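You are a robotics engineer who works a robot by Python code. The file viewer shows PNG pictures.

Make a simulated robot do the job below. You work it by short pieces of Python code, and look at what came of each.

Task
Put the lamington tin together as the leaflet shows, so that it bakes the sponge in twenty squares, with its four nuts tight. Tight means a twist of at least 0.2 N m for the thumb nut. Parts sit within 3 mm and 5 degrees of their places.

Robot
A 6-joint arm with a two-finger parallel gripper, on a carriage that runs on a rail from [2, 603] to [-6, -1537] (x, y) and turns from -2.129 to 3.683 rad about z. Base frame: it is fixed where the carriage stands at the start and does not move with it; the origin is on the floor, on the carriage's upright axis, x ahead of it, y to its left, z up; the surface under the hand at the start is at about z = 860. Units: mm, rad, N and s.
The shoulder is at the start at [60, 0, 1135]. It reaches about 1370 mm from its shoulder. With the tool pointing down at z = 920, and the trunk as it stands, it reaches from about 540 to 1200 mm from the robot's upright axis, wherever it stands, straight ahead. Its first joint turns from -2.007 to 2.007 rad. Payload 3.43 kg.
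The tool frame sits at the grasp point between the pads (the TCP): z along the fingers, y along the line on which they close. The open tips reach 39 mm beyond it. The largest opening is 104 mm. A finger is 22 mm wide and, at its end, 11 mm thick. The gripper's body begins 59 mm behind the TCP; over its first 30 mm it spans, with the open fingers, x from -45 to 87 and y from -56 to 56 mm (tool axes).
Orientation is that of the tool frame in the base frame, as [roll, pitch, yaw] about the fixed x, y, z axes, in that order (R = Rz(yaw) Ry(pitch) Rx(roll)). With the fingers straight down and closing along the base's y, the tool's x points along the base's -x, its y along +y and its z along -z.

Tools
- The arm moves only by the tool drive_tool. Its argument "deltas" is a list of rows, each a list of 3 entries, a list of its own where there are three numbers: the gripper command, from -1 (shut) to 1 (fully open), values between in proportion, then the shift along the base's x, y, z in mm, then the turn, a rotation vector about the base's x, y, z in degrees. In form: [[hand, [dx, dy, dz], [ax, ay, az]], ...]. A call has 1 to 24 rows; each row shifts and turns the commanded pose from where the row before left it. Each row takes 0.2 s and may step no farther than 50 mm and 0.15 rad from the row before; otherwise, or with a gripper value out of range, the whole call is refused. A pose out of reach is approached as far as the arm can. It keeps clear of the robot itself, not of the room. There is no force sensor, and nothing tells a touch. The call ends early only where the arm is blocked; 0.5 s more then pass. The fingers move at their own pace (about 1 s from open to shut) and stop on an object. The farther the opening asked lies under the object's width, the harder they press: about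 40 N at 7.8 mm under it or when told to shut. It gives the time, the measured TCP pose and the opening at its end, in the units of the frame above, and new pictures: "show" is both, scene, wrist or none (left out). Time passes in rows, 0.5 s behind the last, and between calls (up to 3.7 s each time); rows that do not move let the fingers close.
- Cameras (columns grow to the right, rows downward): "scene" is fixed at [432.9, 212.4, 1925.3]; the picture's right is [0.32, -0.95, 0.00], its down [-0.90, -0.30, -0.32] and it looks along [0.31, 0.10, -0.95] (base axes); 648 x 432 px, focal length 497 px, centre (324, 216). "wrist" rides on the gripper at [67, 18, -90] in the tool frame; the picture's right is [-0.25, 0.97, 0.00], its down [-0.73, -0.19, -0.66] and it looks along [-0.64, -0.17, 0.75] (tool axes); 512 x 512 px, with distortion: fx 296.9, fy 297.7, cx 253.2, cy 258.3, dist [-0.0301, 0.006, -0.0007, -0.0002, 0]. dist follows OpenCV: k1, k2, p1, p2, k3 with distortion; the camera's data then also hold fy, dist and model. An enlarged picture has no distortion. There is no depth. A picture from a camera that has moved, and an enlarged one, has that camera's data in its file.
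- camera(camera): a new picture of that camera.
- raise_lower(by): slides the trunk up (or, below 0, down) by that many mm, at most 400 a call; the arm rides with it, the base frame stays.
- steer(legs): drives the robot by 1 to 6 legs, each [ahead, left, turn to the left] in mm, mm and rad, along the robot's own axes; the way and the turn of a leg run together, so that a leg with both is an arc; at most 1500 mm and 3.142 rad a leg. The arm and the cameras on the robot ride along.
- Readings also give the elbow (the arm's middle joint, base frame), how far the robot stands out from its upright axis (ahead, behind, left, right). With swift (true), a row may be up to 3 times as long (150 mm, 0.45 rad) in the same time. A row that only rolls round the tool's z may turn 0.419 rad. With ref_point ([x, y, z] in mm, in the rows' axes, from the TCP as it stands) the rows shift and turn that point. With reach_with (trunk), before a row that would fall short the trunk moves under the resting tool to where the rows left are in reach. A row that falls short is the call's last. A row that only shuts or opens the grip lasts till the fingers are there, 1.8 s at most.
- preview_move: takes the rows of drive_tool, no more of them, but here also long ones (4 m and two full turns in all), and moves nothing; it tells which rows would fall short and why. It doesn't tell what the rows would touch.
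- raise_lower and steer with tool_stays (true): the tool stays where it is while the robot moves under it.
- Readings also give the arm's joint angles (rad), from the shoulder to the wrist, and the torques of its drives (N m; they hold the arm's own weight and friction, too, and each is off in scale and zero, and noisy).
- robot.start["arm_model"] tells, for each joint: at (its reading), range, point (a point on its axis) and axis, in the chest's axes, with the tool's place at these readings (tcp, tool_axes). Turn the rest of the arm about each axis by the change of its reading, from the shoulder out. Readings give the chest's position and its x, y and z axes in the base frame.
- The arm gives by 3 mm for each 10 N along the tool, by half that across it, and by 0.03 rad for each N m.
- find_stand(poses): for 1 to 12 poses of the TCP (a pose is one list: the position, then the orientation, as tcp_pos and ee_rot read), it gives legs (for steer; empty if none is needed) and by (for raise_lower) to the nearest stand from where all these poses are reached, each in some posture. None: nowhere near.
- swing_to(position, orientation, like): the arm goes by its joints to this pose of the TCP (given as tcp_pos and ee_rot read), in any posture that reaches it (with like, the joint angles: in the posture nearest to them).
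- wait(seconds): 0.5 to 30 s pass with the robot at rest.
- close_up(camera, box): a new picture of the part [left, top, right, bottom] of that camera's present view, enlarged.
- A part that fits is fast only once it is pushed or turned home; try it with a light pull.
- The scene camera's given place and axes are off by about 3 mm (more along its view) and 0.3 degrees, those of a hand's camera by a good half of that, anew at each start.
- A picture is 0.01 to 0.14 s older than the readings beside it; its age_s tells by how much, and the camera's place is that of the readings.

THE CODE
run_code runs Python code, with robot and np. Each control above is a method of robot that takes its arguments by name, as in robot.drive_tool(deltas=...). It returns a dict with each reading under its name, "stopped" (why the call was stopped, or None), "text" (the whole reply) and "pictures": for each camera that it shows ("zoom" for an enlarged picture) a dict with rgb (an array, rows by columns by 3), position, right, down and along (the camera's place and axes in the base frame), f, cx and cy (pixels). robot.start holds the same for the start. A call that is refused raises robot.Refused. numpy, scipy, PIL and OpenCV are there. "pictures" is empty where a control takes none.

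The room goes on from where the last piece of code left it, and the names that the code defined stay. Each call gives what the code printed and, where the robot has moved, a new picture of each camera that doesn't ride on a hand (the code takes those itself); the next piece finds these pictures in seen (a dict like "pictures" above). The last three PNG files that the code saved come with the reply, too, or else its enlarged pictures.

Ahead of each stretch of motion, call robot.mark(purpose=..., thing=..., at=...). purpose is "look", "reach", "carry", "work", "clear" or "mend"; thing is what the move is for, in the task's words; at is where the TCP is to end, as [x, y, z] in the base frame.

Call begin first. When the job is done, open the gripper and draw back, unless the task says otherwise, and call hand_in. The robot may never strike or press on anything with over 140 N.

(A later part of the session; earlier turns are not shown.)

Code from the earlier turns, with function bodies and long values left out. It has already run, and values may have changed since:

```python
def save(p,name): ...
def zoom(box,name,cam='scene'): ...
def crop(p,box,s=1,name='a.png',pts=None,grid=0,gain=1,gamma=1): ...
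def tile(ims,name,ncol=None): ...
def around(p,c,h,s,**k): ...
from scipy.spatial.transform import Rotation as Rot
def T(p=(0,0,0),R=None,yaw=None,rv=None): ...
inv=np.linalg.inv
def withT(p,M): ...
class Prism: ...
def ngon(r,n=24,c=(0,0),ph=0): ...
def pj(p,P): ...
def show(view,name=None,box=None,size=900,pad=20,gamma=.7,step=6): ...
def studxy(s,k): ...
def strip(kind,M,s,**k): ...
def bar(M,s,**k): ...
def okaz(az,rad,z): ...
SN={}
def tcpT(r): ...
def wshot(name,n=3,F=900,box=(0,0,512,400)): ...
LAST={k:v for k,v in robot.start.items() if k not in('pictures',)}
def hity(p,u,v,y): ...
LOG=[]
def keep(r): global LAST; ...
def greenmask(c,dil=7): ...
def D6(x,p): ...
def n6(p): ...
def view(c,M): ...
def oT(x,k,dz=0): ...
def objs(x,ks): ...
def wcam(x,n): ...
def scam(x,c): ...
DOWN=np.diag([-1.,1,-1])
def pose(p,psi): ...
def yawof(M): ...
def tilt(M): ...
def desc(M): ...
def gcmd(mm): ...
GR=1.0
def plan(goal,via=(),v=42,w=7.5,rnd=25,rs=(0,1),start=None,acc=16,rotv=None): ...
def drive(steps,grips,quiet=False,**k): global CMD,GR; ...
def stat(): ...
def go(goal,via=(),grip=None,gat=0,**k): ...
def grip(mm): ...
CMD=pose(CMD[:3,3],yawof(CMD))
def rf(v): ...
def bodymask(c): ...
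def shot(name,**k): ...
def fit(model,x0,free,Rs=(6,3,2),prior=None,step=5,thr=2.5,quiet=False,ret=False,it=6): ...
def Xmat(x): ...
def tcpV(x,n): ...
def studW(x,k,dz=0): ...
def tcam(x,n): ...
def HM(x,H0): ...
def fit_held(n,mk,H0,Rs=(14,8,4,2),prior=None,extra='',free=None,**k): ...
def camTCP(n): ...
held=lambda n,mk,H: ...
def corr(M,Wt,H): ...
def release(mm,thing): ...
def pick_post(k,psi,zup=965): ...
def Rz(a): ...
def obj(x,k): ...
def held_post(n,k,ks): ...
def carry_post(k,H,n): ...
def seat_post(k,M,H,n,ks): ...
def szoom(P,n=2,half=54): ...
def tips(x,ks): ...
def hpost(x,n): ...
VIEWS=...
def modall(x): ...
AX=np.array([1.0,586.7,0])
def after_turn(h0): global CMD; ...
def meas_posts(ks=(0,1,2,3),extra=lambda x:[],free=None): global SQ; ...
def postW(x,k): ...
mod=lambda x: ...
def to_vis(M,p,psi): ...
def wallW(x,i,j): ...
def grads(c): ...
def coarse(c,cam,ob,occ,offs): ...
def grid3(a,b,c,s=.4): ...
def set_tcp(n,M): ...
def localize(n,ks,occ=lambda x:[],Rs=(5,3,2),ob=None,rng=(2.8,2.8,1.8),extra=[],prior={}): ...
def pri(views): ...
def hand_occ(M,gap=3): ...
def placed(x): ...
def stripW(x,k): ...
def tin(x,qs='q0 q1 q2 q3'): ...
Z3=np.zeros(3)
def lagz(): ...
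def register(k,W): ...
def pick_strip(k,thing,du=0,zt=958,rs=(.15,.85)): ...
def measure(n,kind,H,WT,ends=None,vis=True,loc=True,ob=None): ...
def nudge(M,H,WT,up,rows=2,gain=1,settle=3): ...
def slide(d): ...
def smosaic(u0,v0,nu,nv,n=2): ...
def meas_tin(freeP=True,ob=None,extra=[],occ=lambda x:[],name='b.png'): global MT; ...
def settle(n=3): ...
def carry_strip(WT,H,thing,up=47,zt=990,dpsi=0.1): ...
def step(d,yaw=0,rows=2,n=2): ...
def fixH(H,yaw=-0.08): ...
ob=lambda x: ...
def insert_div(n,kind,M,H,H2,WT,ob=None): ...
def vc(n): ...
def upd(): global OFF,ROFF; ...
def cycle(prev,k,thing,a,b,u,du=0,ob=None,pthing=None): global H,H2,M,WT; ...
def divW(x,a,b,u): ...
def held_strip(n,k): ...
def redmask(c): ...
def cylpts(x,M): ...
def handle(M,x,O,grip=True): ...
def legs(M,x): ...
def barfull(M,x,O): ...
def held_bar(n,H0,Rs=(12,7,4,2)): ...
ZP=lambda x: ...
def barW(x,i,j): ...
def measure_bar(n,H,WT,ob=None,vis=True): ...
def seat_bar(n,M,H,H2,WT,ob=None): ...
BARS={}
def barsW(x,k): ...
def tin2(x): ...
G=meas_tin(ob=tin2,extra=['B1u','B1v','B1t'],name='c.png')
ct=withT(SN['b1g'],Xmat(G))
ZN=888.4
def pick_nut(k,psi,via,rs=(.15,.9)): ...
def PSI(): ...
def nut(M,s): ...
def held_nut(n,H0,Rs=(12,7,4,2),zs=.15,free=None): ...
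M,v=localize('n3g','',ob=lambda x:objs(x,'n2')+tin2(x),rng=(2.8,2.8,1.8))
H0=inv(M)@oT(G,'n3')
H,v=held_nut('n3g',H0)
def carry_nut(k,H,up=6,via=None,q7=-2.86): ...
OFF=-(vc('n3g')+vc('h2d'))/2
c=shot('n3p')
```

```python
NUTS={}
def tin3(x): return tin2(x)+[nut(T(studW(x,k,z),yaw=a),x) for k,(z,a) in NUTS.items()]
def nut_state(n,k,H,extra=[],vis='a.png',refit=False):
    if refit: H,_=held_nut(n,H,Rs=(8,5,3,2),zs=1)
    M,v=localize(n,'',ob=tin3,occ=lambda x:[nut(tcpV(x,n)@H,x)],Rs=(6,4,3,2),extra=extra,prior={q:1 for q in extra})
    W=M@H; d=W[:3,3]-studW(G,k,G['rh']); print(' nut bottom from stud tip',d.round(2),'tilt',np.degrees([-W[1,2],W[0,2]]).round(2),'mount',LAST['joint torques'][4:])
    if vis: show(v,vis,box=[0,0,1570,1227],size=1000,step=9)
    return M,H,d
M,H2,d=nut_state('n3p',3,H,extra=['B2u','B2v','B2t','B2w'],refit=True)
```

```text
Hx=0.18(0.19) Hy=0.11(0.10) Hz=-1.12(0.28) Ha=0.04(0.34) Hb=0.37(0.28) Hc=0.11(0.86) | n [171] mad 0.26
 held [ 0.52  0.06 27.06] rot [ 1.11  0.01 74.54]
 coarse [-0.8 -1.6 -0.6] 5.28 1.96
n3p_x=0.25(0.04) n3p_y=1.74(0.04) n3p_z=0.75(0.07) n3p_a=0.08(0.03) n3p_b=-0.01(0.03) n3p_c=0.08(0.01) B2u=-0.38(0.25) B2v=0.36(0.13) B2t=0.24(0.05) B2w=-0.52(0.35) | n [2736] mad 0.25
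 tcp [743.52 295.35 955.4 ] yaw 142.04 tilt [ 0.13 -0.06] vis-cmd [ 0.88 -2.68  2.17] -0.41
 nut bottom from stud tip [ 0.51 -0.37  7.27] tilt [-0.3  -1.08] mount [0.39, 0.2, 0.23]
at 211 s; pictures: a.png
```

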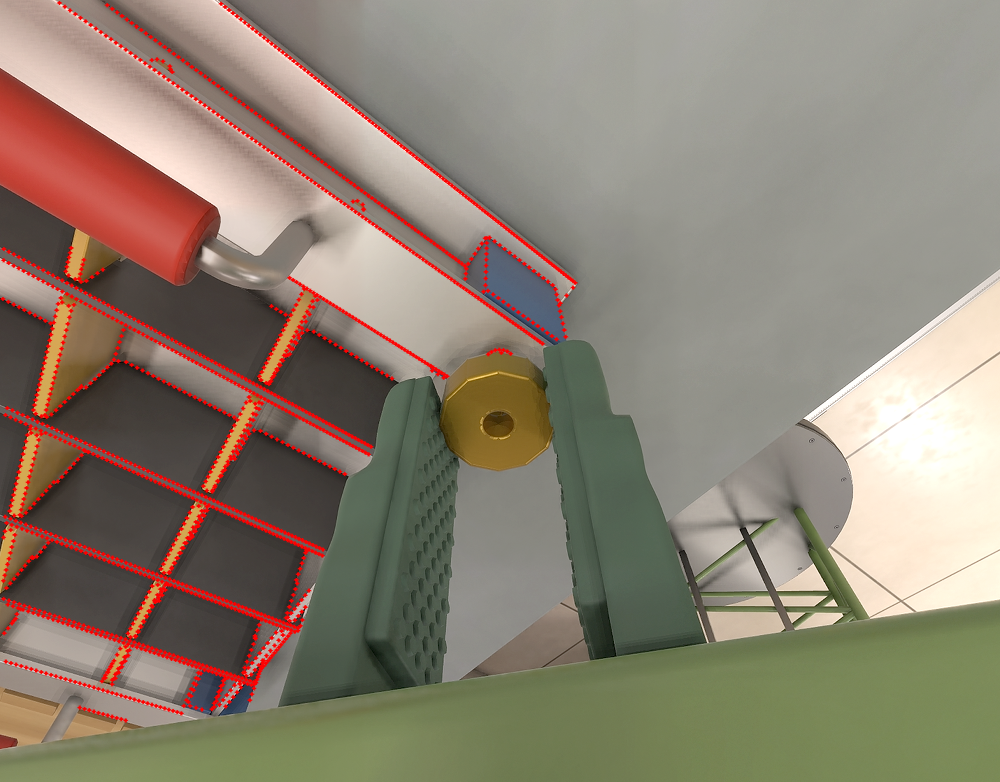

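```python
step([-.3,.25,-9],0,rows=4,n=2)
shot('n3q'); M,H2,d=nut_state('n3q',3,H); held_nut('n3q',H,zs=.15); zoom([200,130,320,250],'b.png','wrist');
```

```text
t 212.4 cmd [742.33 298.28 944.22] yaw 142.44 tilt [ 0. -0.] | meas-cmd [ 0.67 -1.28  2.58] [ 0.08 -0.14 -0.26] gap 23.9 tq [-2.15, -48.69, 0.76, -7.0, 0.27, 0.25, -0.01] q7 -2.855
 coarse [-1.6 -2.4 -1.2] 5.32 1.65
n3q_x=0.17(0.04) n3q_y=3.02(0.03) n3q_z=1.21(0.06) n3q_a=0.04(0.02) n3q_b=-0.11(0.02) n3q_c=0.02(0.01) | n [2549] mad 0.24
 tcp [742.89 295.79 946.33] yaw 142.04 tilt [ 0.14 -0.06] vis-cmd [ 0.56 -2.49  2.11] -0.4
 nut bottom from stud tip [-0.19  0.28 -2.92] tilt [-0.1  -0.77] mount [0.27, 0.25, -0.01]
Hx=-0.28(0.11) Hy=-0.14(0.10) Hz=-0.04(0.14) Ha=0.09(0.36) Hb=0.03(0.30) Hc=-0.72(1.09) | n [166] mad 0.72
 held [ 0.06 -0.19 28.15] rot [ 0.8  -0.13 73.7 ]
at 212 s; pictures: scene, a.png, b.png
```

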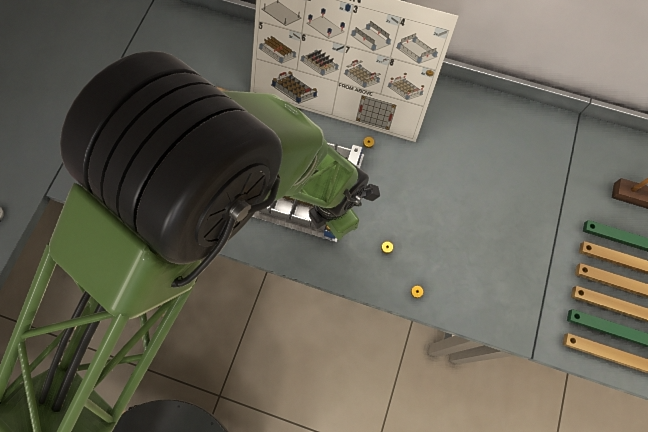

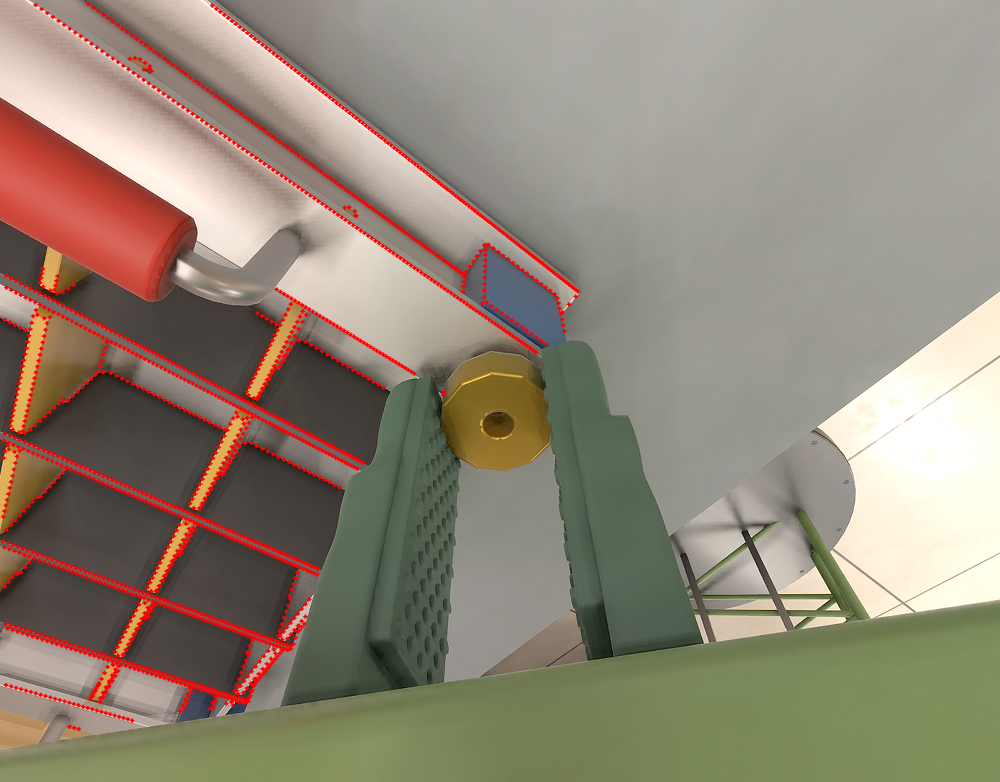

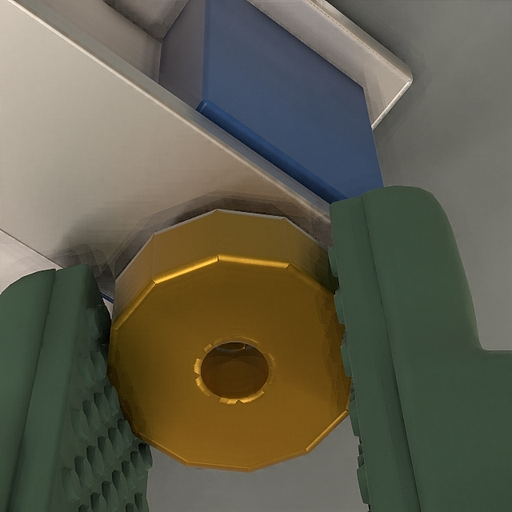

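```python
step([0,-.1,-2.5],0,rows=2,n=2)
shot('n3r'); M,H2,d=nut_state('n3r',3,H); zoom([200,130,320,250],'b.png','wrist');
```

```text
t 213.3 cmd [742.33 298.18 941.72] yaw 142.44 tilt [ 0. -0.] | meas-cmd [-0.13 -1.98  3.98] [ 0.12 -0.09 -0.37] gap 23.9 tq [-1.09, -48.42, 1.04, -6.53, 0.28, -0.05, -0.26] q7 -2.854
 coarse [ 0.  -2.4 -0. ] 5.24 1.93
n3r_x=1.48(0.04) n3r_y=1.67(0.03) n3r_z=0.17(0.06) n3r_a=-0.00(0.02) n3r_b=0.04(0.02) n3r_c=-0.17(0.01) | n [2517] mad 0.23
 tcp [743.21 295.55 945.22] yaw 142.11 tilt [0.15 0.01] vis-cmd [ 0.87 -2.63  3.49] -0.33
 nut bottom from stud tip [ 0.09  0.05 -4.03] tilt [-0.09 -0.7 ] mount [0.28, -0.05, -0.26]
at 213 s; pictures: scene, a.png, b.png
```

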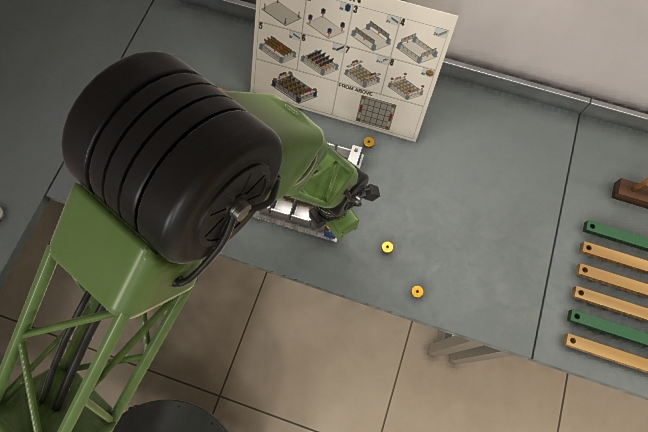

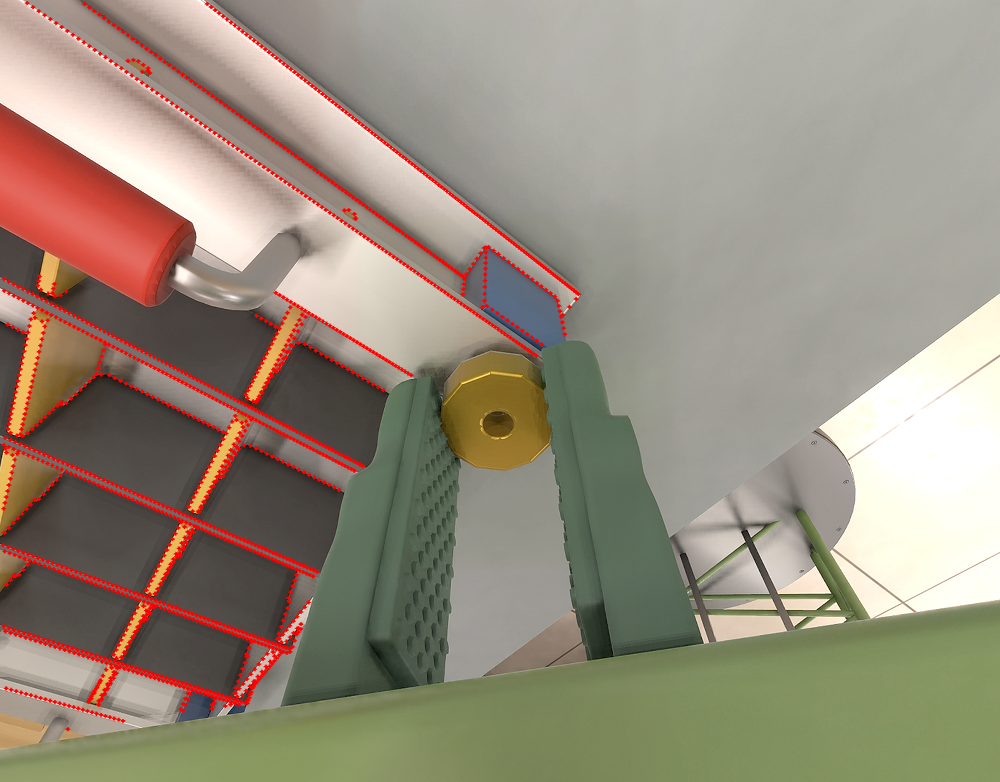

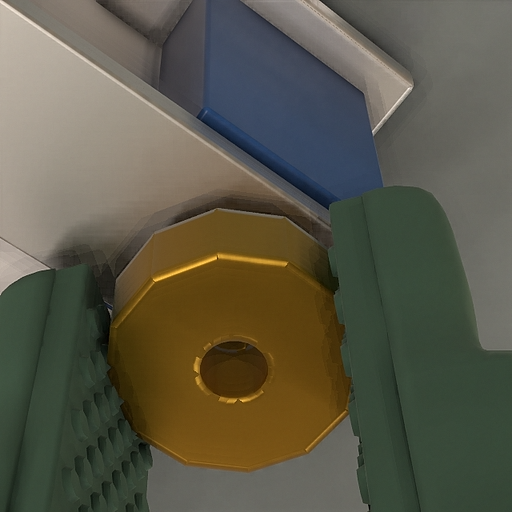

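```python
def roll(deg,top=23.5):
    a=abs(deg); 
    if a<=24: f=[a/2,a/2]
    elif a<=60: f=[a*.25,a*.4,a*.35] if a*.4<=top else [a/3]*3
    else:
        n=int(np.ceil((a-26)/top)); f=[13]+[(a-26)/n]*n+[13]
    return [(Z3,np.array([0,0,np.sign(deg)*x])) for x in f]
robot.mark(purpose='work',thing='thumb nut',at=list(CMD[:3,3]))
drive(roll(-329)+settle(1),GR)
shot('n3s'); M,H2,d=nut_state('n3s',3,H); zoom([200,130,320,250],'b.png','wrist'); held_nut('n3s',H@T(yaw=-7),zs=.15);
```

```text
t 217.6 cmd [742.33 298.18 941.72] yaw 173.44 tilt [ 0. -0.] | meas-cmd [ 0.37 -0.98  3.38] [ 0.03 -0.06 -0.26] gap 23.9 tq [-1.08, -49.46, 0.58, -7.83, 0.19, 0.3, -0.26] q7 2.889
 coarse [-0.8 -2.8 -0. ] 4.97 1.28
n3s_x=-0.38(0.04) n3s_y=2.96(0.03) n3s_z=-0.04(0.06) n3s_a=-0.13(0.03) n3s_b=-0.05(0.04) n3s_c=-0.14(0.02) | n [1835] mad 0.36
 tcp [743.33 295.68 944.13] yaw 173.22 tilt [0.06 0.17] vis-cmd [ 0.99 -2.5   2.41] -0.23
 nut bottom from stud tip [ 0.18  0.31 -5.12] tilt [ 0.22 -0.56] mount [0.19, 0.3, -0.26]
Hx=-0.17(0.11) Hy=-0.22(0.10) Hz=-0.00(0.14) Ha=0.02(0.35) Hb=0.08(0.29) Hc=-1.83(1.06) | n [166] mad 0.68
 held [ 0.16 -0.27 28.18] rot [ 0.81 -0.15 79.6 ]
at 218 s; pictures: scene, a.png, b.png
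```

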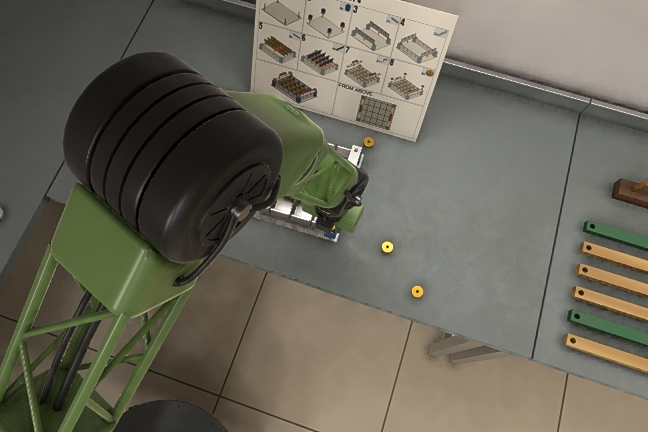

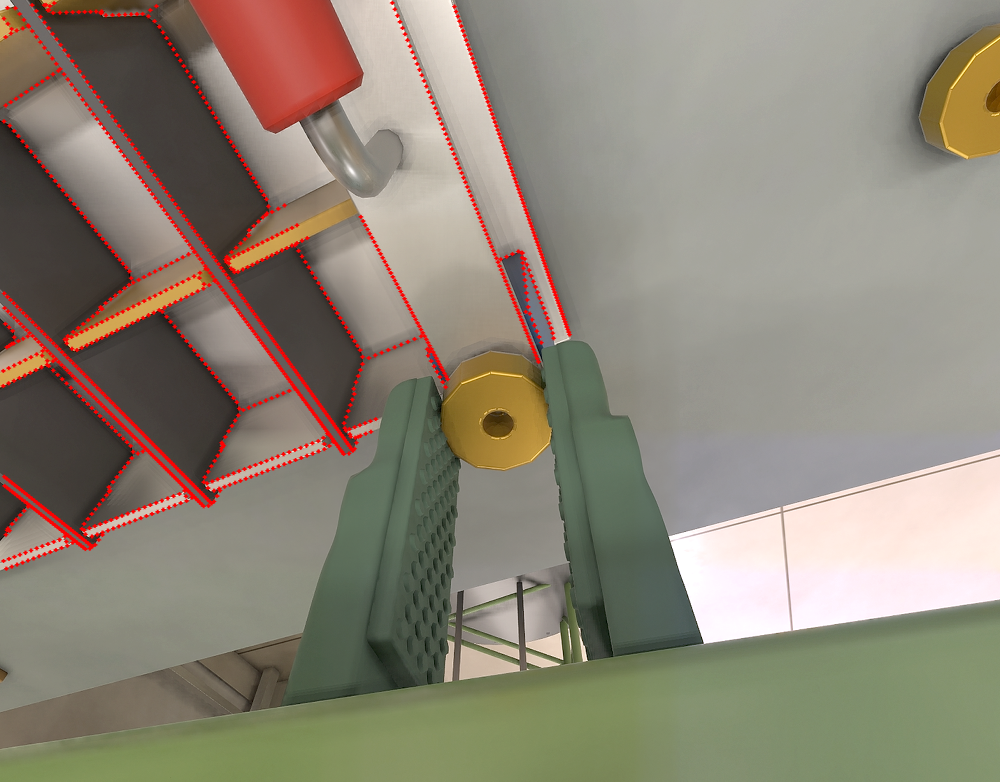

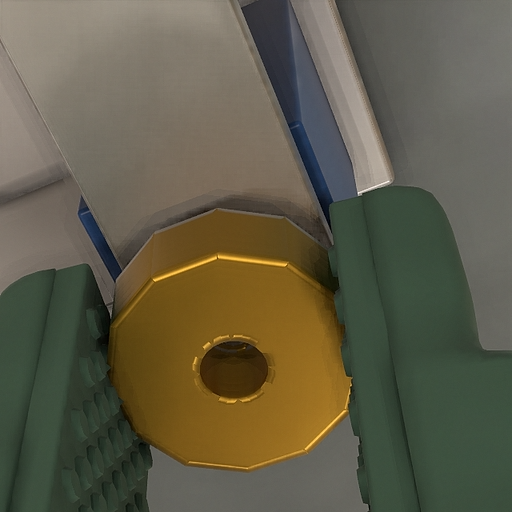

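```python
step([0,0,2.5],0,rows=1,n=2)
shot('n3t'); M,H2,d=nut_state('n3t',3,H); zoom([200,130,320,250],'b.png','wrist');
```

```text
t 218.2 cmd [742.33 298.18 944.22] yaw 173.44 tilt [ 0. -0.] | meas-cmd [ 0.37 -0.98  0.88] [ 0.03 -0.06 -0.15] gap 23.9 tq [-1.65, -51.85, 0.31, -9.91, 0.15, 0.17, -0.23] q7 2.887
 coarse [-0.8 -2.8 -0. ] 4.99 1.29
n3t_x=-0.41(0.04) n3t_y=2.96(0.03) n3t_z=-0.03(0.06) n3t_a=-0.12(0.03) n3t_b=-0.05(0.04) n3t_c=-0.13(0.02) | n [1827] mad 0.38
 tcp [743.33 295.67 944.15] yaw 173.31 tilt [0.07 0.18] vis-cmd [ 1.   -2.51 -0.08] -0.13
 nut bottom from stud tip [ 0.17  0.31 -5.1 ] tilt [ 0.23 -0.54] mount [0.15, 0.17, -0.23]
at 218 s; pictures: scene, a.png, b.png
```

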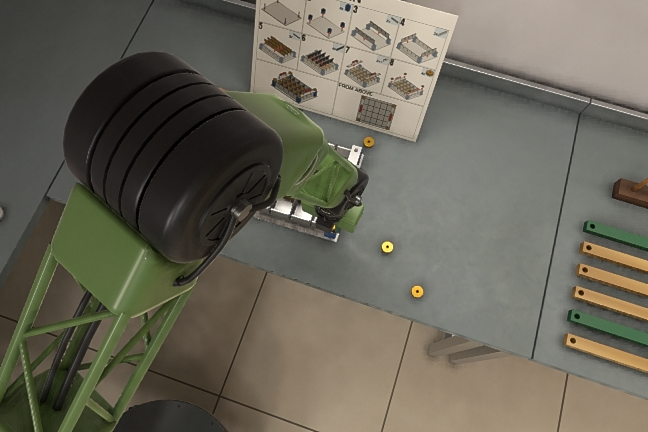

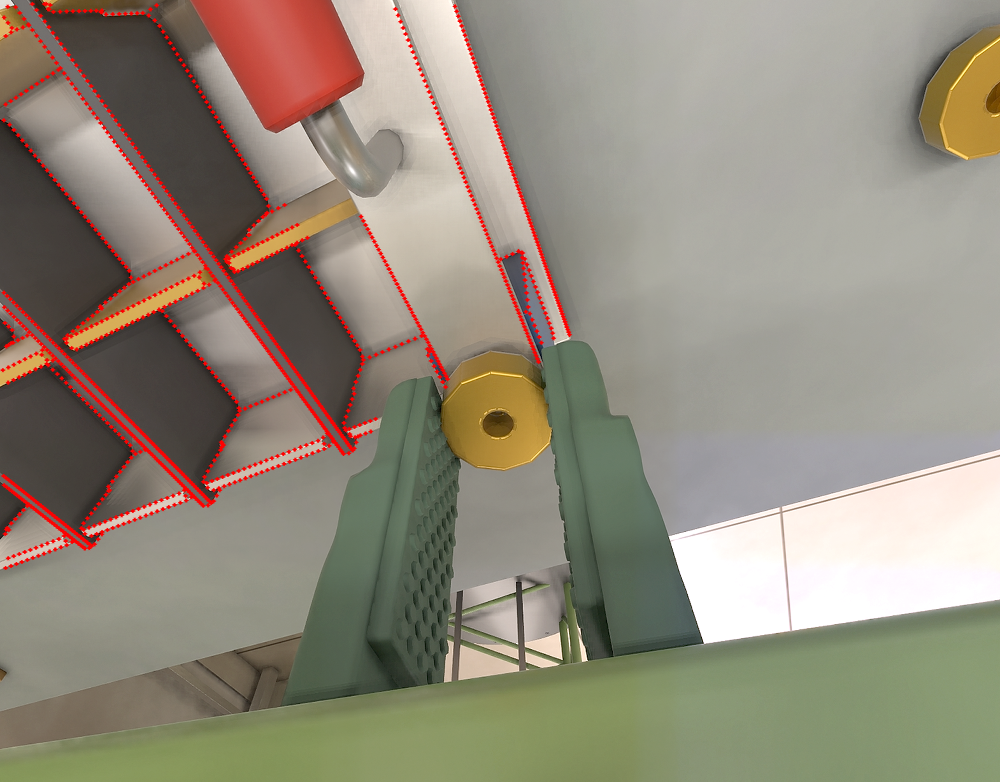

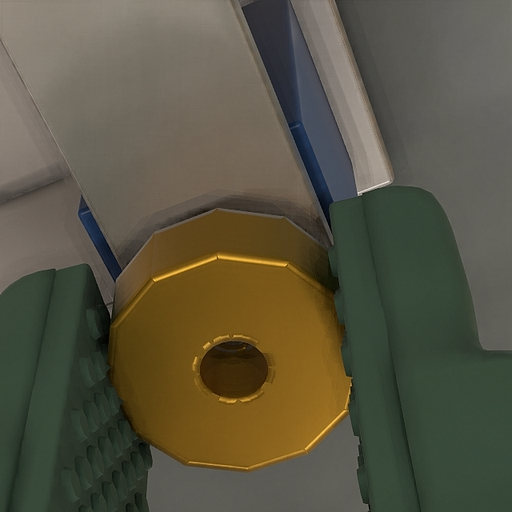

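```python
def rewind(deg,d):
    st=[(Z3,Z3),(np.array(d,float),np.array([0,0,8.]))]; n=int(np.ceil((deg-8-13)/23.5))
    st+=[(Z3,np.array([0,0,(deg-21)/n]))]*n+[(Z3,np.array([0,0,13.]))]
    ok=drive(st+[(Z3,Z3)],[gcmd(31.5)]*len(st)+[gcmd(31.5)],quiet=True)
    return ok and drive([(Z3,Z3)],gcmd(14))
def nut_height(n,k,z0,vis=True):
    """nut on the stud axis: height of its bottom from the tip, and its yaw"""
    M,v=localize(n,'',ob=tin3,occ=lambda x:[nut(T(studW(x,k,x['rh']+z0)),dict(x,nr=15))],Rs=(6,4,3,2))
    best=None
    for a in (0,10,20):
        mod=lambda x:[(wcam(x,n),[nut(T(studW(x,k,x['rh']+x['nz'])+[x['nx'],x['ny'],0],yaw=x['na']),x)],[])]
        y,o,sd=fit(mod,dict(G,nz=z0,na=yawof(M)+a,nx=0.,ny=0.),'nz na nx ny',Rs=(10,6,4,2),prior={'nx':.1,'ny':.1},step=3,quiet=True,ret=True)
        sc=o[0][4].sum()
        if best is None or sc>best[0]: best=(sc,y,mod(y)[0])
    y=best[1]; print(' nut z %.2f yaw-in-hand %.1f  xy %.2f %.2f  tcp-above-nut %.2f'%(y['nz'],(y['na']-yawof(M))%30,y['nx'],y['ny'],M[2,3]-studW(G,k,G['rh']+y['nz'])[2]))
    if vis: show(best[2],'b.png',size=450,step=4)
    return M,y['nz']
nut_height('n3r',3,-4,False); nut_height('n3s',3,-5.1,False)
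if rewind(315,[0,-.1,-2.3]):
    shot('n3u'); M0_,z=nut_height('n3u',3,-5.1)
    drive(roll(-315)+settle(1),GR)
    shot('n3v'); M,z=nut_height('n3v',3,-6.1); print('advance',M0_[2,3]-M[2,3])
```

```text
coarse [ 0.  -2.4 -0. ] 5.26 1.93
n3r_x=1.48(0.04) n3r_y=1.67(0.03) n3r_z=0.17(0.06) n3r_a=-0.00(0.02) n3r_b=0.04(0.02) n3r_c=-0.17(0.01) | n [2512] mad 0.23
 tcp [743.21 295.55 945.22] yaw 142.11 tilt [0.15 0.01] vis-cmd [ 0.87 -2.63  3.49] -0.33
 nut z -3.50 yaw-in-hand 25.7  xy -0.00 -0.03  tcp-above-nut 27.65
 coarse [-0.8 -2.8 -0. ] 4.97 1.28
n3s_x=-0.38(0.04) n3s_y=2.95(0.03) n3s_z=-0.04(0.06) n3s_a=-0.13(0.03) n3s_b=-0.05(0.04) n3s_c=-0.14(0.02) | n [1824] mad 0.36
 tcp [743.33 295.68 944.13] yaw 173.22 tilt [0.06 0.17] vis-cmd [ 0.99 -2.5   2.41] -0.23
 nut z -4.67 yaw-in-hand 13.3  xy 0.03 0.10  tcp-above-nut 27.74
t 223.6 cmd [742.33 298.08 941.92] yaw 128.44 tilt [ 0. -0.] | meas-cmd [ 0.47 -2.58  2.58] [ 0.   -0.19 -0.24] gap 23.8 tq [-0.91, -49.02, 0.5, -7.82, 0.19, 0.39, -0.04] q7 -2.613
 coarse [-0.8 -1.6 -0.6] 5.57 2.06
n3u_x=0.82(0.04) n3u_y=1.63(0.03) n3u_z=1.06(0.07) n3u_a=0.07(0.03) n3u_b=-0.10(0.03) n3u_c=-0.11(0.01) | n [2195] mad 0.24
 tcp [743.74 294.87 944.04] yaw 128.23 tilt [0.22 0.01] vis-cmd [ 1.41 -3.21  2.12] -0.21
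 nut z -4.24 yaw-in-hand 8.3  xy -0.03 -0.05  tcp-above-nut 27.22
t 227.7 cmd [742.33 298.08 941.92] yaw 173.44 tilt [ 0. -0.] | meas-cmd [ 1.17 -1.28 -0.22] [ 0.08 -0.12 -0.78] gap 23.8 tq [0.93, -49.8, -0.26, -7.17, 0.19, 1.1, -0.37] q7 2.89
 coarse [ 0.8 -1.2 -0. ] 5.3 1.57
n3v_x=1.33(0.04) n3v_y=1.24(0.03) n3v_z=-0.06(0.06) n3v_a=0.01(0.03) n3v_b=-0.07(0.04) n3v_c=-0.17(0.02) | n [1837] mad 0.33
 tcp [744.06 295.59 943.05] yaw 172.84 tilt [0.11 0.02] vis-cmd [ 1.72 -2.49  1.12] -0.6
 nut z -5.66 yaw-in-hand 7.2  xy 0.05 0.10  tcp-above-nut 27.64
advance 0.9944610695757774
at 228 s; pictures: scene, b.png
```

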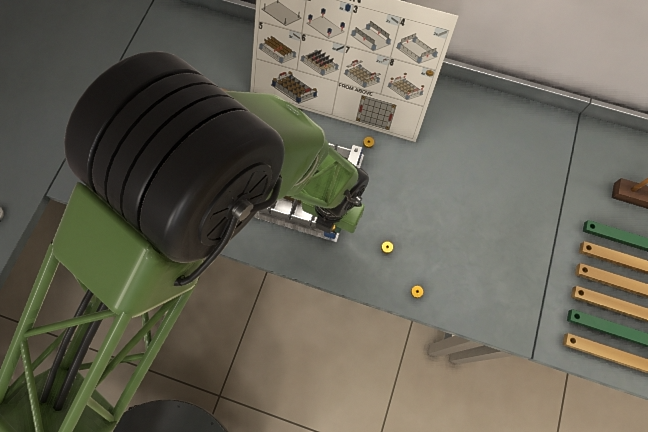

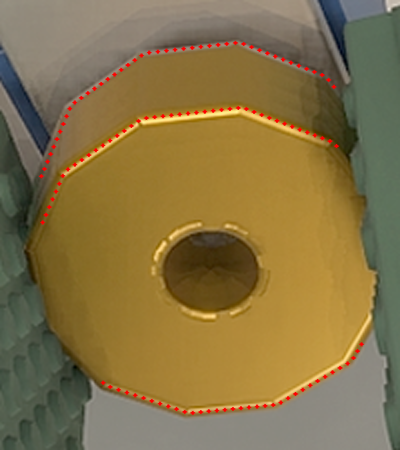

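```python
print(studW(G,3))
for i,dd in enumerate(([-.25,.25,-1.2],[0,0,-1.0])):
    if not rewind(315,dd): break
    shot(f'n3w{i}'); M0_,z=nut_height(f'n3w{i}',3,z)
    if not drive(roll(-315)+settle(1),GR): break
    shot(f'n3x{i}'); M,z=nut_height(f'n3x{i}',3,z-1); print('advance',M0_[2,3]-M[2,3])
```

```text
[743.407 295.41  866.259]
t 233.6 cmd [742.08 298.33 940.72] yaw 128.44 tilt [ 0. -0.] | meas-cmd [ 1.02 -1.53  1.68] [ 0.09  0.26 -0.07] gap 23.9 tq [-2.16, -53.05, -0.62, -8.41, 0.29, 0.31, -0.04] q7 -2.613
 coarse [-1.6 -1.6  1.8] 5.53 2.21
n3w0_x=0.57(0.04) n3w0_y=2.27(0.03) n3w0_z=-1.62(0.07) n3w0_a=0.07(0.03) n3w0_b=-0.06(0.03) n3w0_c=-0.12(0.01) | n [2146] mad 0.26
 tcp [743.48 295.31 942.  ] yaw 128.52 tilt [0.24 0.24] vis-cmd [ 1.4  -3.02  1.28] 0.08
 nut z -5.36 yaw-in-hand 26.6  xy -0.04 -0.06  tcp-above-nut 26.29
t 237.7 cmd [742.08 298.33 940.72] yaw 173.44 tilt [ 0. -0.] | meas-cmd [ 0.92 -1.63  0.48] [-0.01  0.23 -0.43] gap 23.9 tq [-1.75, -54.09, -1.07, -10.51, 0.3, 0.08, -0.2] q7 2.897
 coarse [-0.8 -2.4  0.6] 4.98 1.46
n3x0_x=-0.41(0.04) n3x0_y=2.43(0.03) n3x0_z=-0.12(0.06) n3x0_a=0.01(0.03) n3x0_b=-0.11(0.04) n3x0_c=-0.15(0.02) | n [1767] mad 0.29
 tcp [743.61 295.72 941.05] yaw 173.15 tilt [-0.03  0.33] vis-cmd [ 1.52 -2.62  0.32] -0.29
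 nut z -6.51 yaw-in-hand 16.2  xy 0.02 0.08  tcp-above-nut 26.49
advance 0.9535450661016966
t 243.9 cmd [742.08 298.33 939.72] yaw 128.44 tilt [ 0. -0.] | meas-cmd [-0.98 -1.13  1.38] [ 0.03  0.14 -0.24] gap 24.2 tq [-1.85, -49.01, 0.36, -6.88, 0.21, 0.15, -0.31] q7 -2.606
 coarse [-1.6 -1.6  1.2] 5.35 2.23
n3w1_x=0.24(0.04) n3w1_y=2.01(0.03) n3w1_z=-0.57(0.07) n3w1_a=0.06(0.03) n3w1_b=-0.08(0.03) n3w1_c=-0.16(0.01) | n [2143] mad 0.26
 tcp [743.24 295.62 941.87] yaw 128.25 tilt [0.13 0.13] vis-cmd [ 1.15 -2.71  2.14] -0.2
 nut z -6.04 yaw-in-hand 7.3  xy -0.04 -0.07  tcp-above-nut 26.84
t 248.5 cmd [742.08 298.33 939.72] yaw 173.44 tilt [ 0. -0.] | meas-cmd [ 0.52 -1.33  2.18] [-0.03  0.   -0.15] gap 24.2 tq [-1.97, -52.73, 1.73, -9.88, 0.36, 0.32, -0.19] q7 2.887
 coarse [-0.4 -2.  -0.6] 5.24 1.39
n3x1_x=0.32(0.04) n3x1_y=2.22(0.03) n3x1_z=0.28(0.06) n3x1_a=-0.06(0.03) n3x1_b=-0.17(0.03) n3x1_c=-0.12(0.02) | n [1762] mad 0.34
 tcp [743.21 295.69 940.88] yaw 173.35 tilt [0.03 0.12] vis-cmd [ 1.12 -2.65  1.16] -0.1
 nut z -7.43 yaw-in-hand 6.7  xy 0.04 0.07  tcp-above-nut 27.25
advance 0.9850500789103762
at 249 s; pictures: scene, b.png
```

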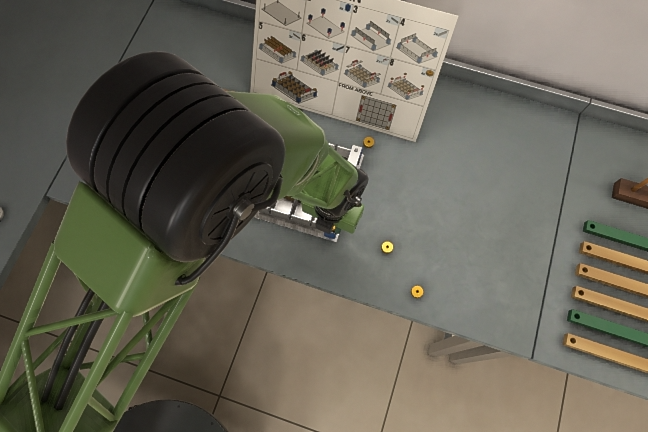

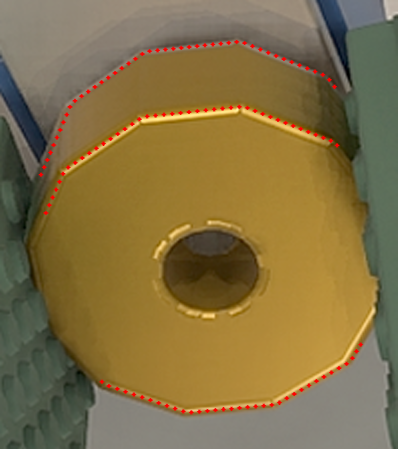

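```python
vs=['n3p','n3q','n3s','n3u','n3w1','n3x1']; zs_={'n3p':6,'n3q':-3,'n3s':-4.7,'n3u':-4.5,'n3w1':-6.3,'n3x1':-7.4}
def mod(x):
    t=tin2(x); return [(wcam(x,n),t,[nut(T(studW(x,3,x['rh']+zs_[n])),dict(x,nr=15))]) for n in vs]
y=fit(mod,G,sum([n6(n+'_') for n in vs],[])+'B2u B2v B2t B2w bw Px Py'.split()[:5],Rs=(4,3,2),prior={**pri(vs),'bw':.05})
print('bar top from tip',ZP(y)+y['bt']+y['B2w']-y['rh'])
# bar thickness and nut height against the table, from the close views
vv={'b4g':'b3 h1 h2','b3g':'h1 h2 n2','b2g':'n1 h1','b1g':'n2 n3','b4d':'n2 n3 P','b1h':'b1 b3 n2 n3 P','s1':VIEWS['s1']}
tile([crop(SN['b4g'],[0,290,260,520],2.4,None,gamma=.7),crop(SN['n3x1'],[640,230,1000,640],1.5,None,gamma=.7)],'a.png')
show(mod(y)[-1],'b.png',box=[450,0,1000,750],size=900,step=8);
```

```text
n3p_x=0.26(0.04) n3p_y=1.75(0.03) n3p_z=0.75(0.07) n3p_a=0.09(0.03) n3p_b=-0.01(0.03) n3p_c=0.08(0.01) n3q_x=0.18(0.04) n3q_y=3.02(0.03) n3q_z=1.21(0.06) n3q_a=0.04(0.03) n3q_b=-0.11(0.02) n3q_c=0.02(0.01) n3s_x=-0.39(0.04) n3s_y=3.05(0.03) n3s_z=-0.08(0.06) n3s_a=-0.10(0.03) n3s_b=-0.04(0.04) n3s_c=-0.12(0.02) n3u_x=0.79(0.04) n3u_y=1.62(0.03) n3u_z=1.05(0.07) n3u_a=0.07(0.03) n3u_b=-0.09(0.03) n3u_c=-0.11(0.01) n3w1_x=0.21(0.04) n3w1_y=1.99(0.03) n3w1_z=-0.56(0.07) n3w1_a=0.06(0.03) n3w1_b=-0.06(0.03) n3w1_c=-0.16(0.01) n3x1_x=0.32(0.04) n3x1_y=2.27(0.03) n3x1_z=0.22(0.06) n3x1_a=-0.05(0.03) n3x1_b=-0.16(0.03) n3x1_c=-0.11(0.02) B2u=-0.38(31.62) B2v=0.05(0.15) B2t=0.26(0.02) B2w=0.21(0.11) bw=21.45(0.03) | n [2717, 2543, 1819, 2193, 2134, 1765] mad 0.26
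bar top from tip -8.719211547464205
at 249 s; pictures: a.png, b.png
```

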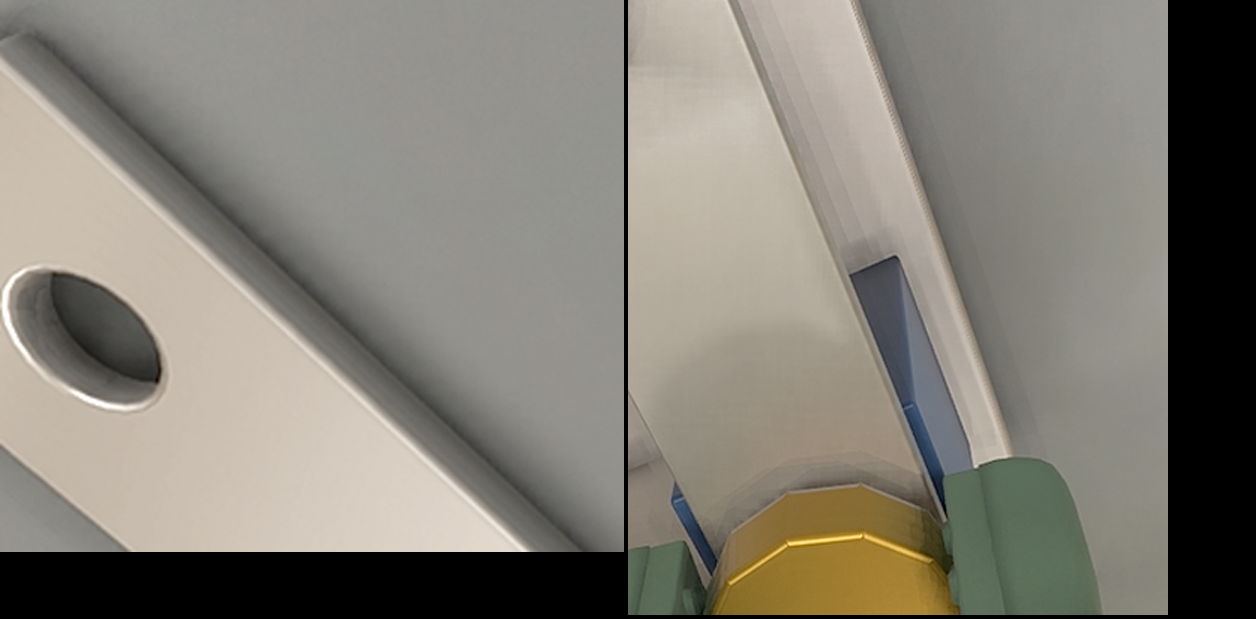

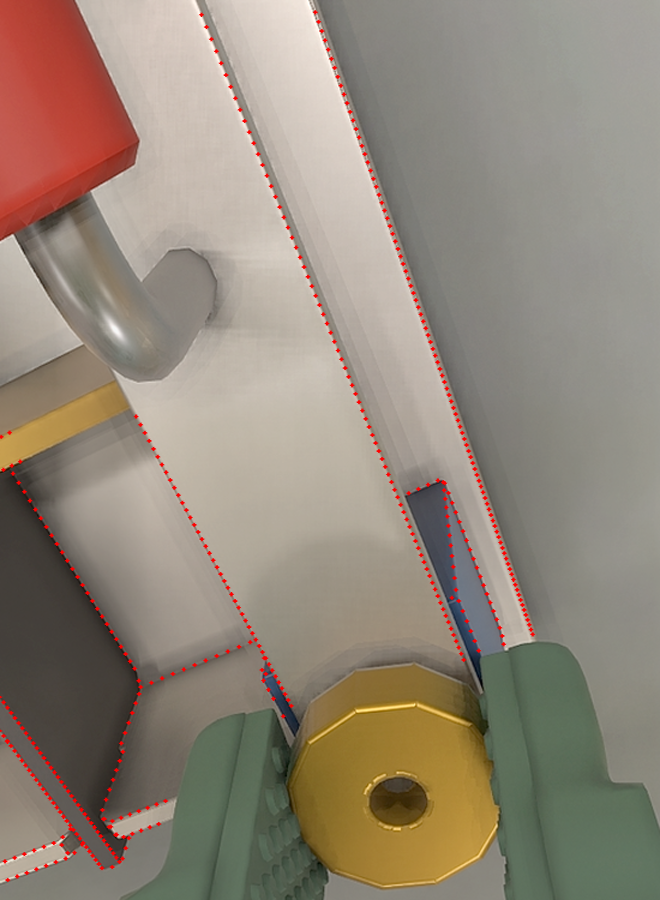

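```python
G.update({k:y[k] for k in ('B2v','B2t','B2w')})
def yawlag(): M=tcpT(LAST); return np.degrees(Rot.from_matrix(M[:3,:3]@CMD[:3,:3].T).as_rotvec())[2]
def tq7(): return LAST['joint torques'][6]
TURNED={3:1274}
def turn(k,deg,n=0):
    ok=drive((roll(-deg) if deg>24 else [(Z3,np.array([0,0,-float(deg)]))])+settle(n),GR,quiet=True); TURNED[k]+=deg
    print(f'  t {LAST["t"]} turned {TURNED[k]:.0f} tq7 {tq7():.2f} lag {yawlag():.2f} gap {LAST["finger_gap"]} q7 {LAST["joint angles"][6]}'); return ok
def creep(k,deg,stepdeg=20,lim=.3):
    n=int(np.ceil(deg/stepdeg))
    for i in range(n):
        if not turn(k,deg/n): return 'stopped'
        if tq7()>lim or yawlag()>.6: return 'resist'
    return 'free'
rewind(315,[0,0,-.6])
turn(3,195); print(creep(3,120))
shot('n3y'); M,z=nut_height('n3y',3,-8.3)
```

```text
t 254.4 cmd [742.08 298.33 939.12] yaw 128.44 tilt [ 0. -0.] | meas-cmd [ 0.82 -0.33  2.38] [ 0.06 -0.07 -0.18] gap 24.1 tq [-1.58, -50.81, 1.83, -8.38, 0.41, 0.26, -0.05] q7 -2.616
  t 257.5 turned 1469 tq7 0.09 lag 0.40 gap 24.1 q7 0.787
  t 258.1 turned 1489 tq7 0.17 lag 0.69 gap 25.1 q7 1.124
resist
 coarse [ 1.6 -0.8 -1.2] 4.56 1.46
n3y_x=-1.19(0.03) n3y_y=1.77(0.03) n3y_z=0.80(0.06) n3y_a=0.05(0.04) n3y_b=0.03(0.03) n3y_c=-0.30(0.02) | n [1483] mad 0.38
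 tcp [743.51 296.34 940.34] yaw -85.53 tilt [-0.06  0.27] vis-cmd [ 1.42 -1.99  1.22] 1.03
 nut z -8.13 yaw-in-hand 1.1  xy -0.04 0.05  tcp-above-nut 27.41
at 258 s; pictures: scene, b.png
```

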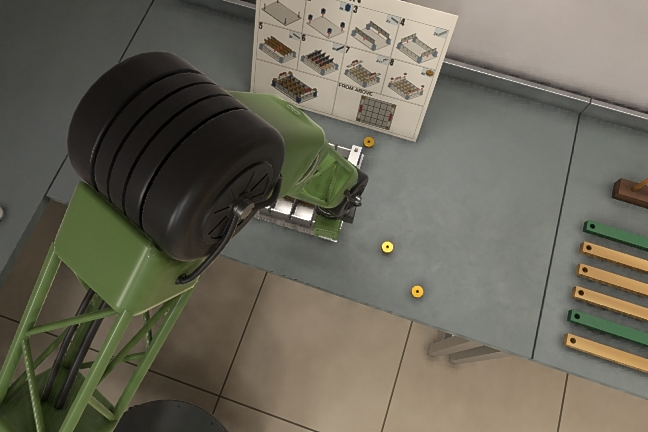

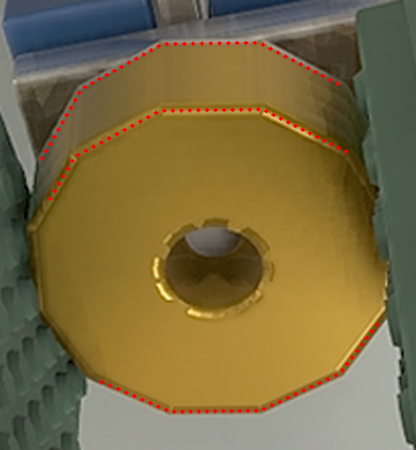

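```python
for i in range(2):
    keep(robot.wait(seconds=.5)); print(LAST['joint torques'],round(yawlag(),2),LAST['finger_gap'],LAST['joint angles'][6])
fr=[l['joint torques'][6] for l,c in LOG if l['finger_gap']>16.2 and l['finger_gap']<17.5 or l['finger_gap']>30]; print('free tq7',np.mean(fr).round(2),np.std(fr).round(2),len(fr))
z=szoom(studW(G,3,20),2); z['mask']=greenmask(z,5); z1=szoom(studW(G,1,20),2)
mod=lambda x:[(scam(x,c),tin2(x),hand_occ(M,25)) for c in (z,z1)]
y=fit(mod,G,'Px Py Pa',Rs=(8,5,3,2)); print(G['Px'],G['Py'],G['Pa']); tile([show(v,box=[0,0,648,432],size=648) for v in mod(y)],'a.png')
shot('n3z'); M,zz=nut_height('n3z',3,-8.2)
```

```text
[0.91, -53.91, 1.16, -10.22, 0.52, -0.27, 0.37] 0.47 25.1 1.127
[1.73, -52.19, 0.08, -10.32, 0.45, -0.08, 0.35] 0.35 25.1 1.129
free tq7 -0.06 0.12 42
Px=834.59(0.15) Py=414.97(0.36) Pa=1.01(0.24) | n [178, 0] mad 0.24
834.8431098813471 414.8461499792448 1.1695190293280426
 coarse [ 0.8 -2.4 -1.2] 4.42 1.43
n3z_x=-2.64(0.03) n3z_y=0.91(0.03) n3z_z=0.87(0.06) n3z_a=0.08(0.04) n3z_b=-0.12(0.03) n3z_c=-0.08(0.02) | n [1486] mad 0.38
 tcp [743.51 296.24 940.29] yaw -85.99 tilt [0.02 0.25] vis-cmd [ 1.43 -2.09  1.17] 0.57
 nut z -7.95 yaw-in-hand 5.5  xy -0.02 0.04  tcp-above-nut 27.17
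at 259 s; pictures: scene, a.png, b.png
```

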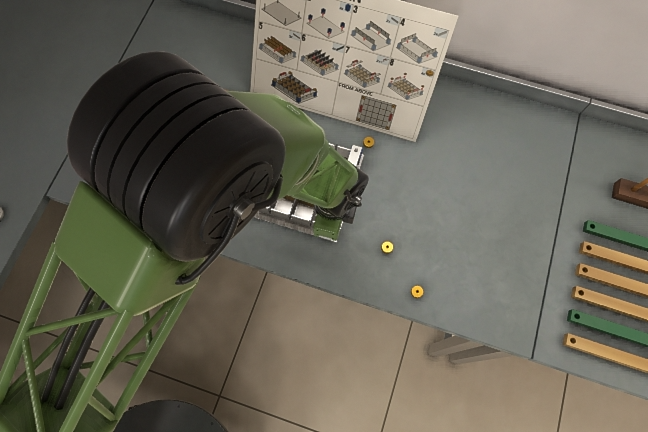

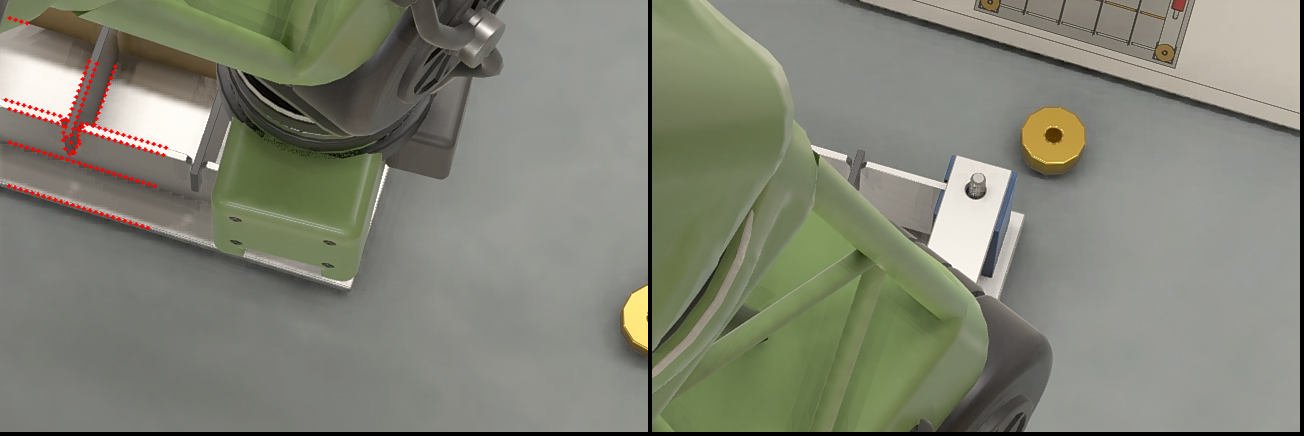

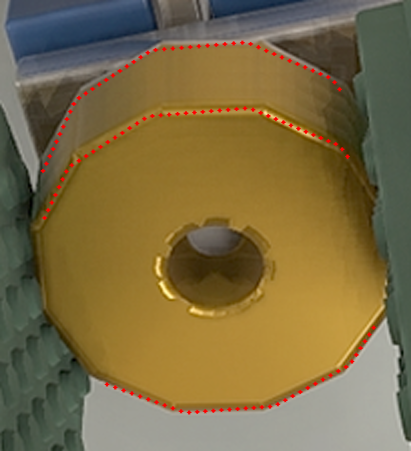

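```python
NUTS[3]=(G['rh']-8.1,yawof(M)+1)
def pick_nut(k,psi,via,rs=(.15,.9),zup=962):
    psi=G[k+'a']+7.5+15*round((psi-G[k+'a']-7.5)/15)
    p=np.array([G[k+'x'],G[k+'y'],ZN])+OFF
    robot.mark(purpose='reach',thing='thumb nut',at=list(p))
    ok=drive(plan(pose(p,psi+.3),via=via+[[p[0],p[1],zup]],rnd=12,rs=rs,w=8.3,rotv=[0,0,psi+.3-PSI()]),gcmd(34))
    if ok: grip(14); shot(k+'g')
    return ok
def nut_in_hand(n,z0=28.2,zs=.15):
    best=None
    for a in (0,10,20):
        x=dict(G); x.update({q:0. for q in n6('H')}); H0=T([0,0,z0],Rz(a)@DOWN)
        mod=lambda x:[(tcam(x,n),[nut(HM(x,H0),x)],[])]
        x,o,sd=fit(mod,x,n6('H'),Rs=(14,8,5,3,2),prior={'Ha':.3,'Hb':.3,'Hz':zs,'Hy':.2},step=3,quiet=True,ret=True); sc=o[0][4].sum()
        if best is None or sc>best[0]: best=(sc,HM(x,H0),mod(x)[0])
    H=best[1]; print(' held',H[:3,3].round(2),'rot',Rot.from_matrix(H[:3,:3]@DOWN).as_euler('xyz',degrees=True).round(1)); return H,best[2]
OFF=np.array([-1.0,2.6,-1.9])
release(34,'thumb nut')
pick_nut('n2',25,[[*CMD[:2,3],975]],rs=(.12,.92),zup=955)
M,v=localize('n2g','',ob=lambda x:objs(x,'n4 n1')+tin3(x),rng=(2.8,2.8,1.8)); show(v,'a.png',box=[0,0,1570,1227],size=900,step=9)
H,v=nut_in_hand('n2g',M[2,3]-G['zt']); show(v,'b.png',size=450,step=4);
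```

```text
t 264.9 cmd [747.68 170.65 886.5 ] yaw 26.08 tilt [ 0. -0.] | meas-cmd [-0.08 -1.05  2.1 ] [-0.36  0.01  0.2 ] gap 34.2 tq [-0.93, -52.08, 0.5, -7.86, 0.21, 0.46, -0.14] q7 -0.965
t 265.6 cmd [747.68 170.65 886.5 ] yaw 26.08 tilt [ 0. -0.] | meas-cmd [-0.28 -0.95  1.8 ] [-0.36  0.01  0.2 ] gap 25.5 tq [-1.33, -53.11, 0.36, -10.09, 0.2, 0.46, -0.32] q7 -0.965
 coarse [-0.4  1.2  0.6] 5.22 1.39
n2g_x=0.07(0.61) n2g_y=0.99(0.41) n2g_z=-0.88(0.57) n2g_a=-0.01(0.08) n2g_b=-0.02(0.08) n2g_c=-0.02(0.08) | n [153] mad 0.08
 tcp [748.52 167.51 888.37] yaw 26.23 tilt [-0.29 -0.23] vis-cmd [ 0.83 -3.14  1.87] 0.16
 held [-0.85 -0.07 28.13] rot [-0.  -0.1 22. ]
at 266 s; pictures: scene, a.png, b.png
```

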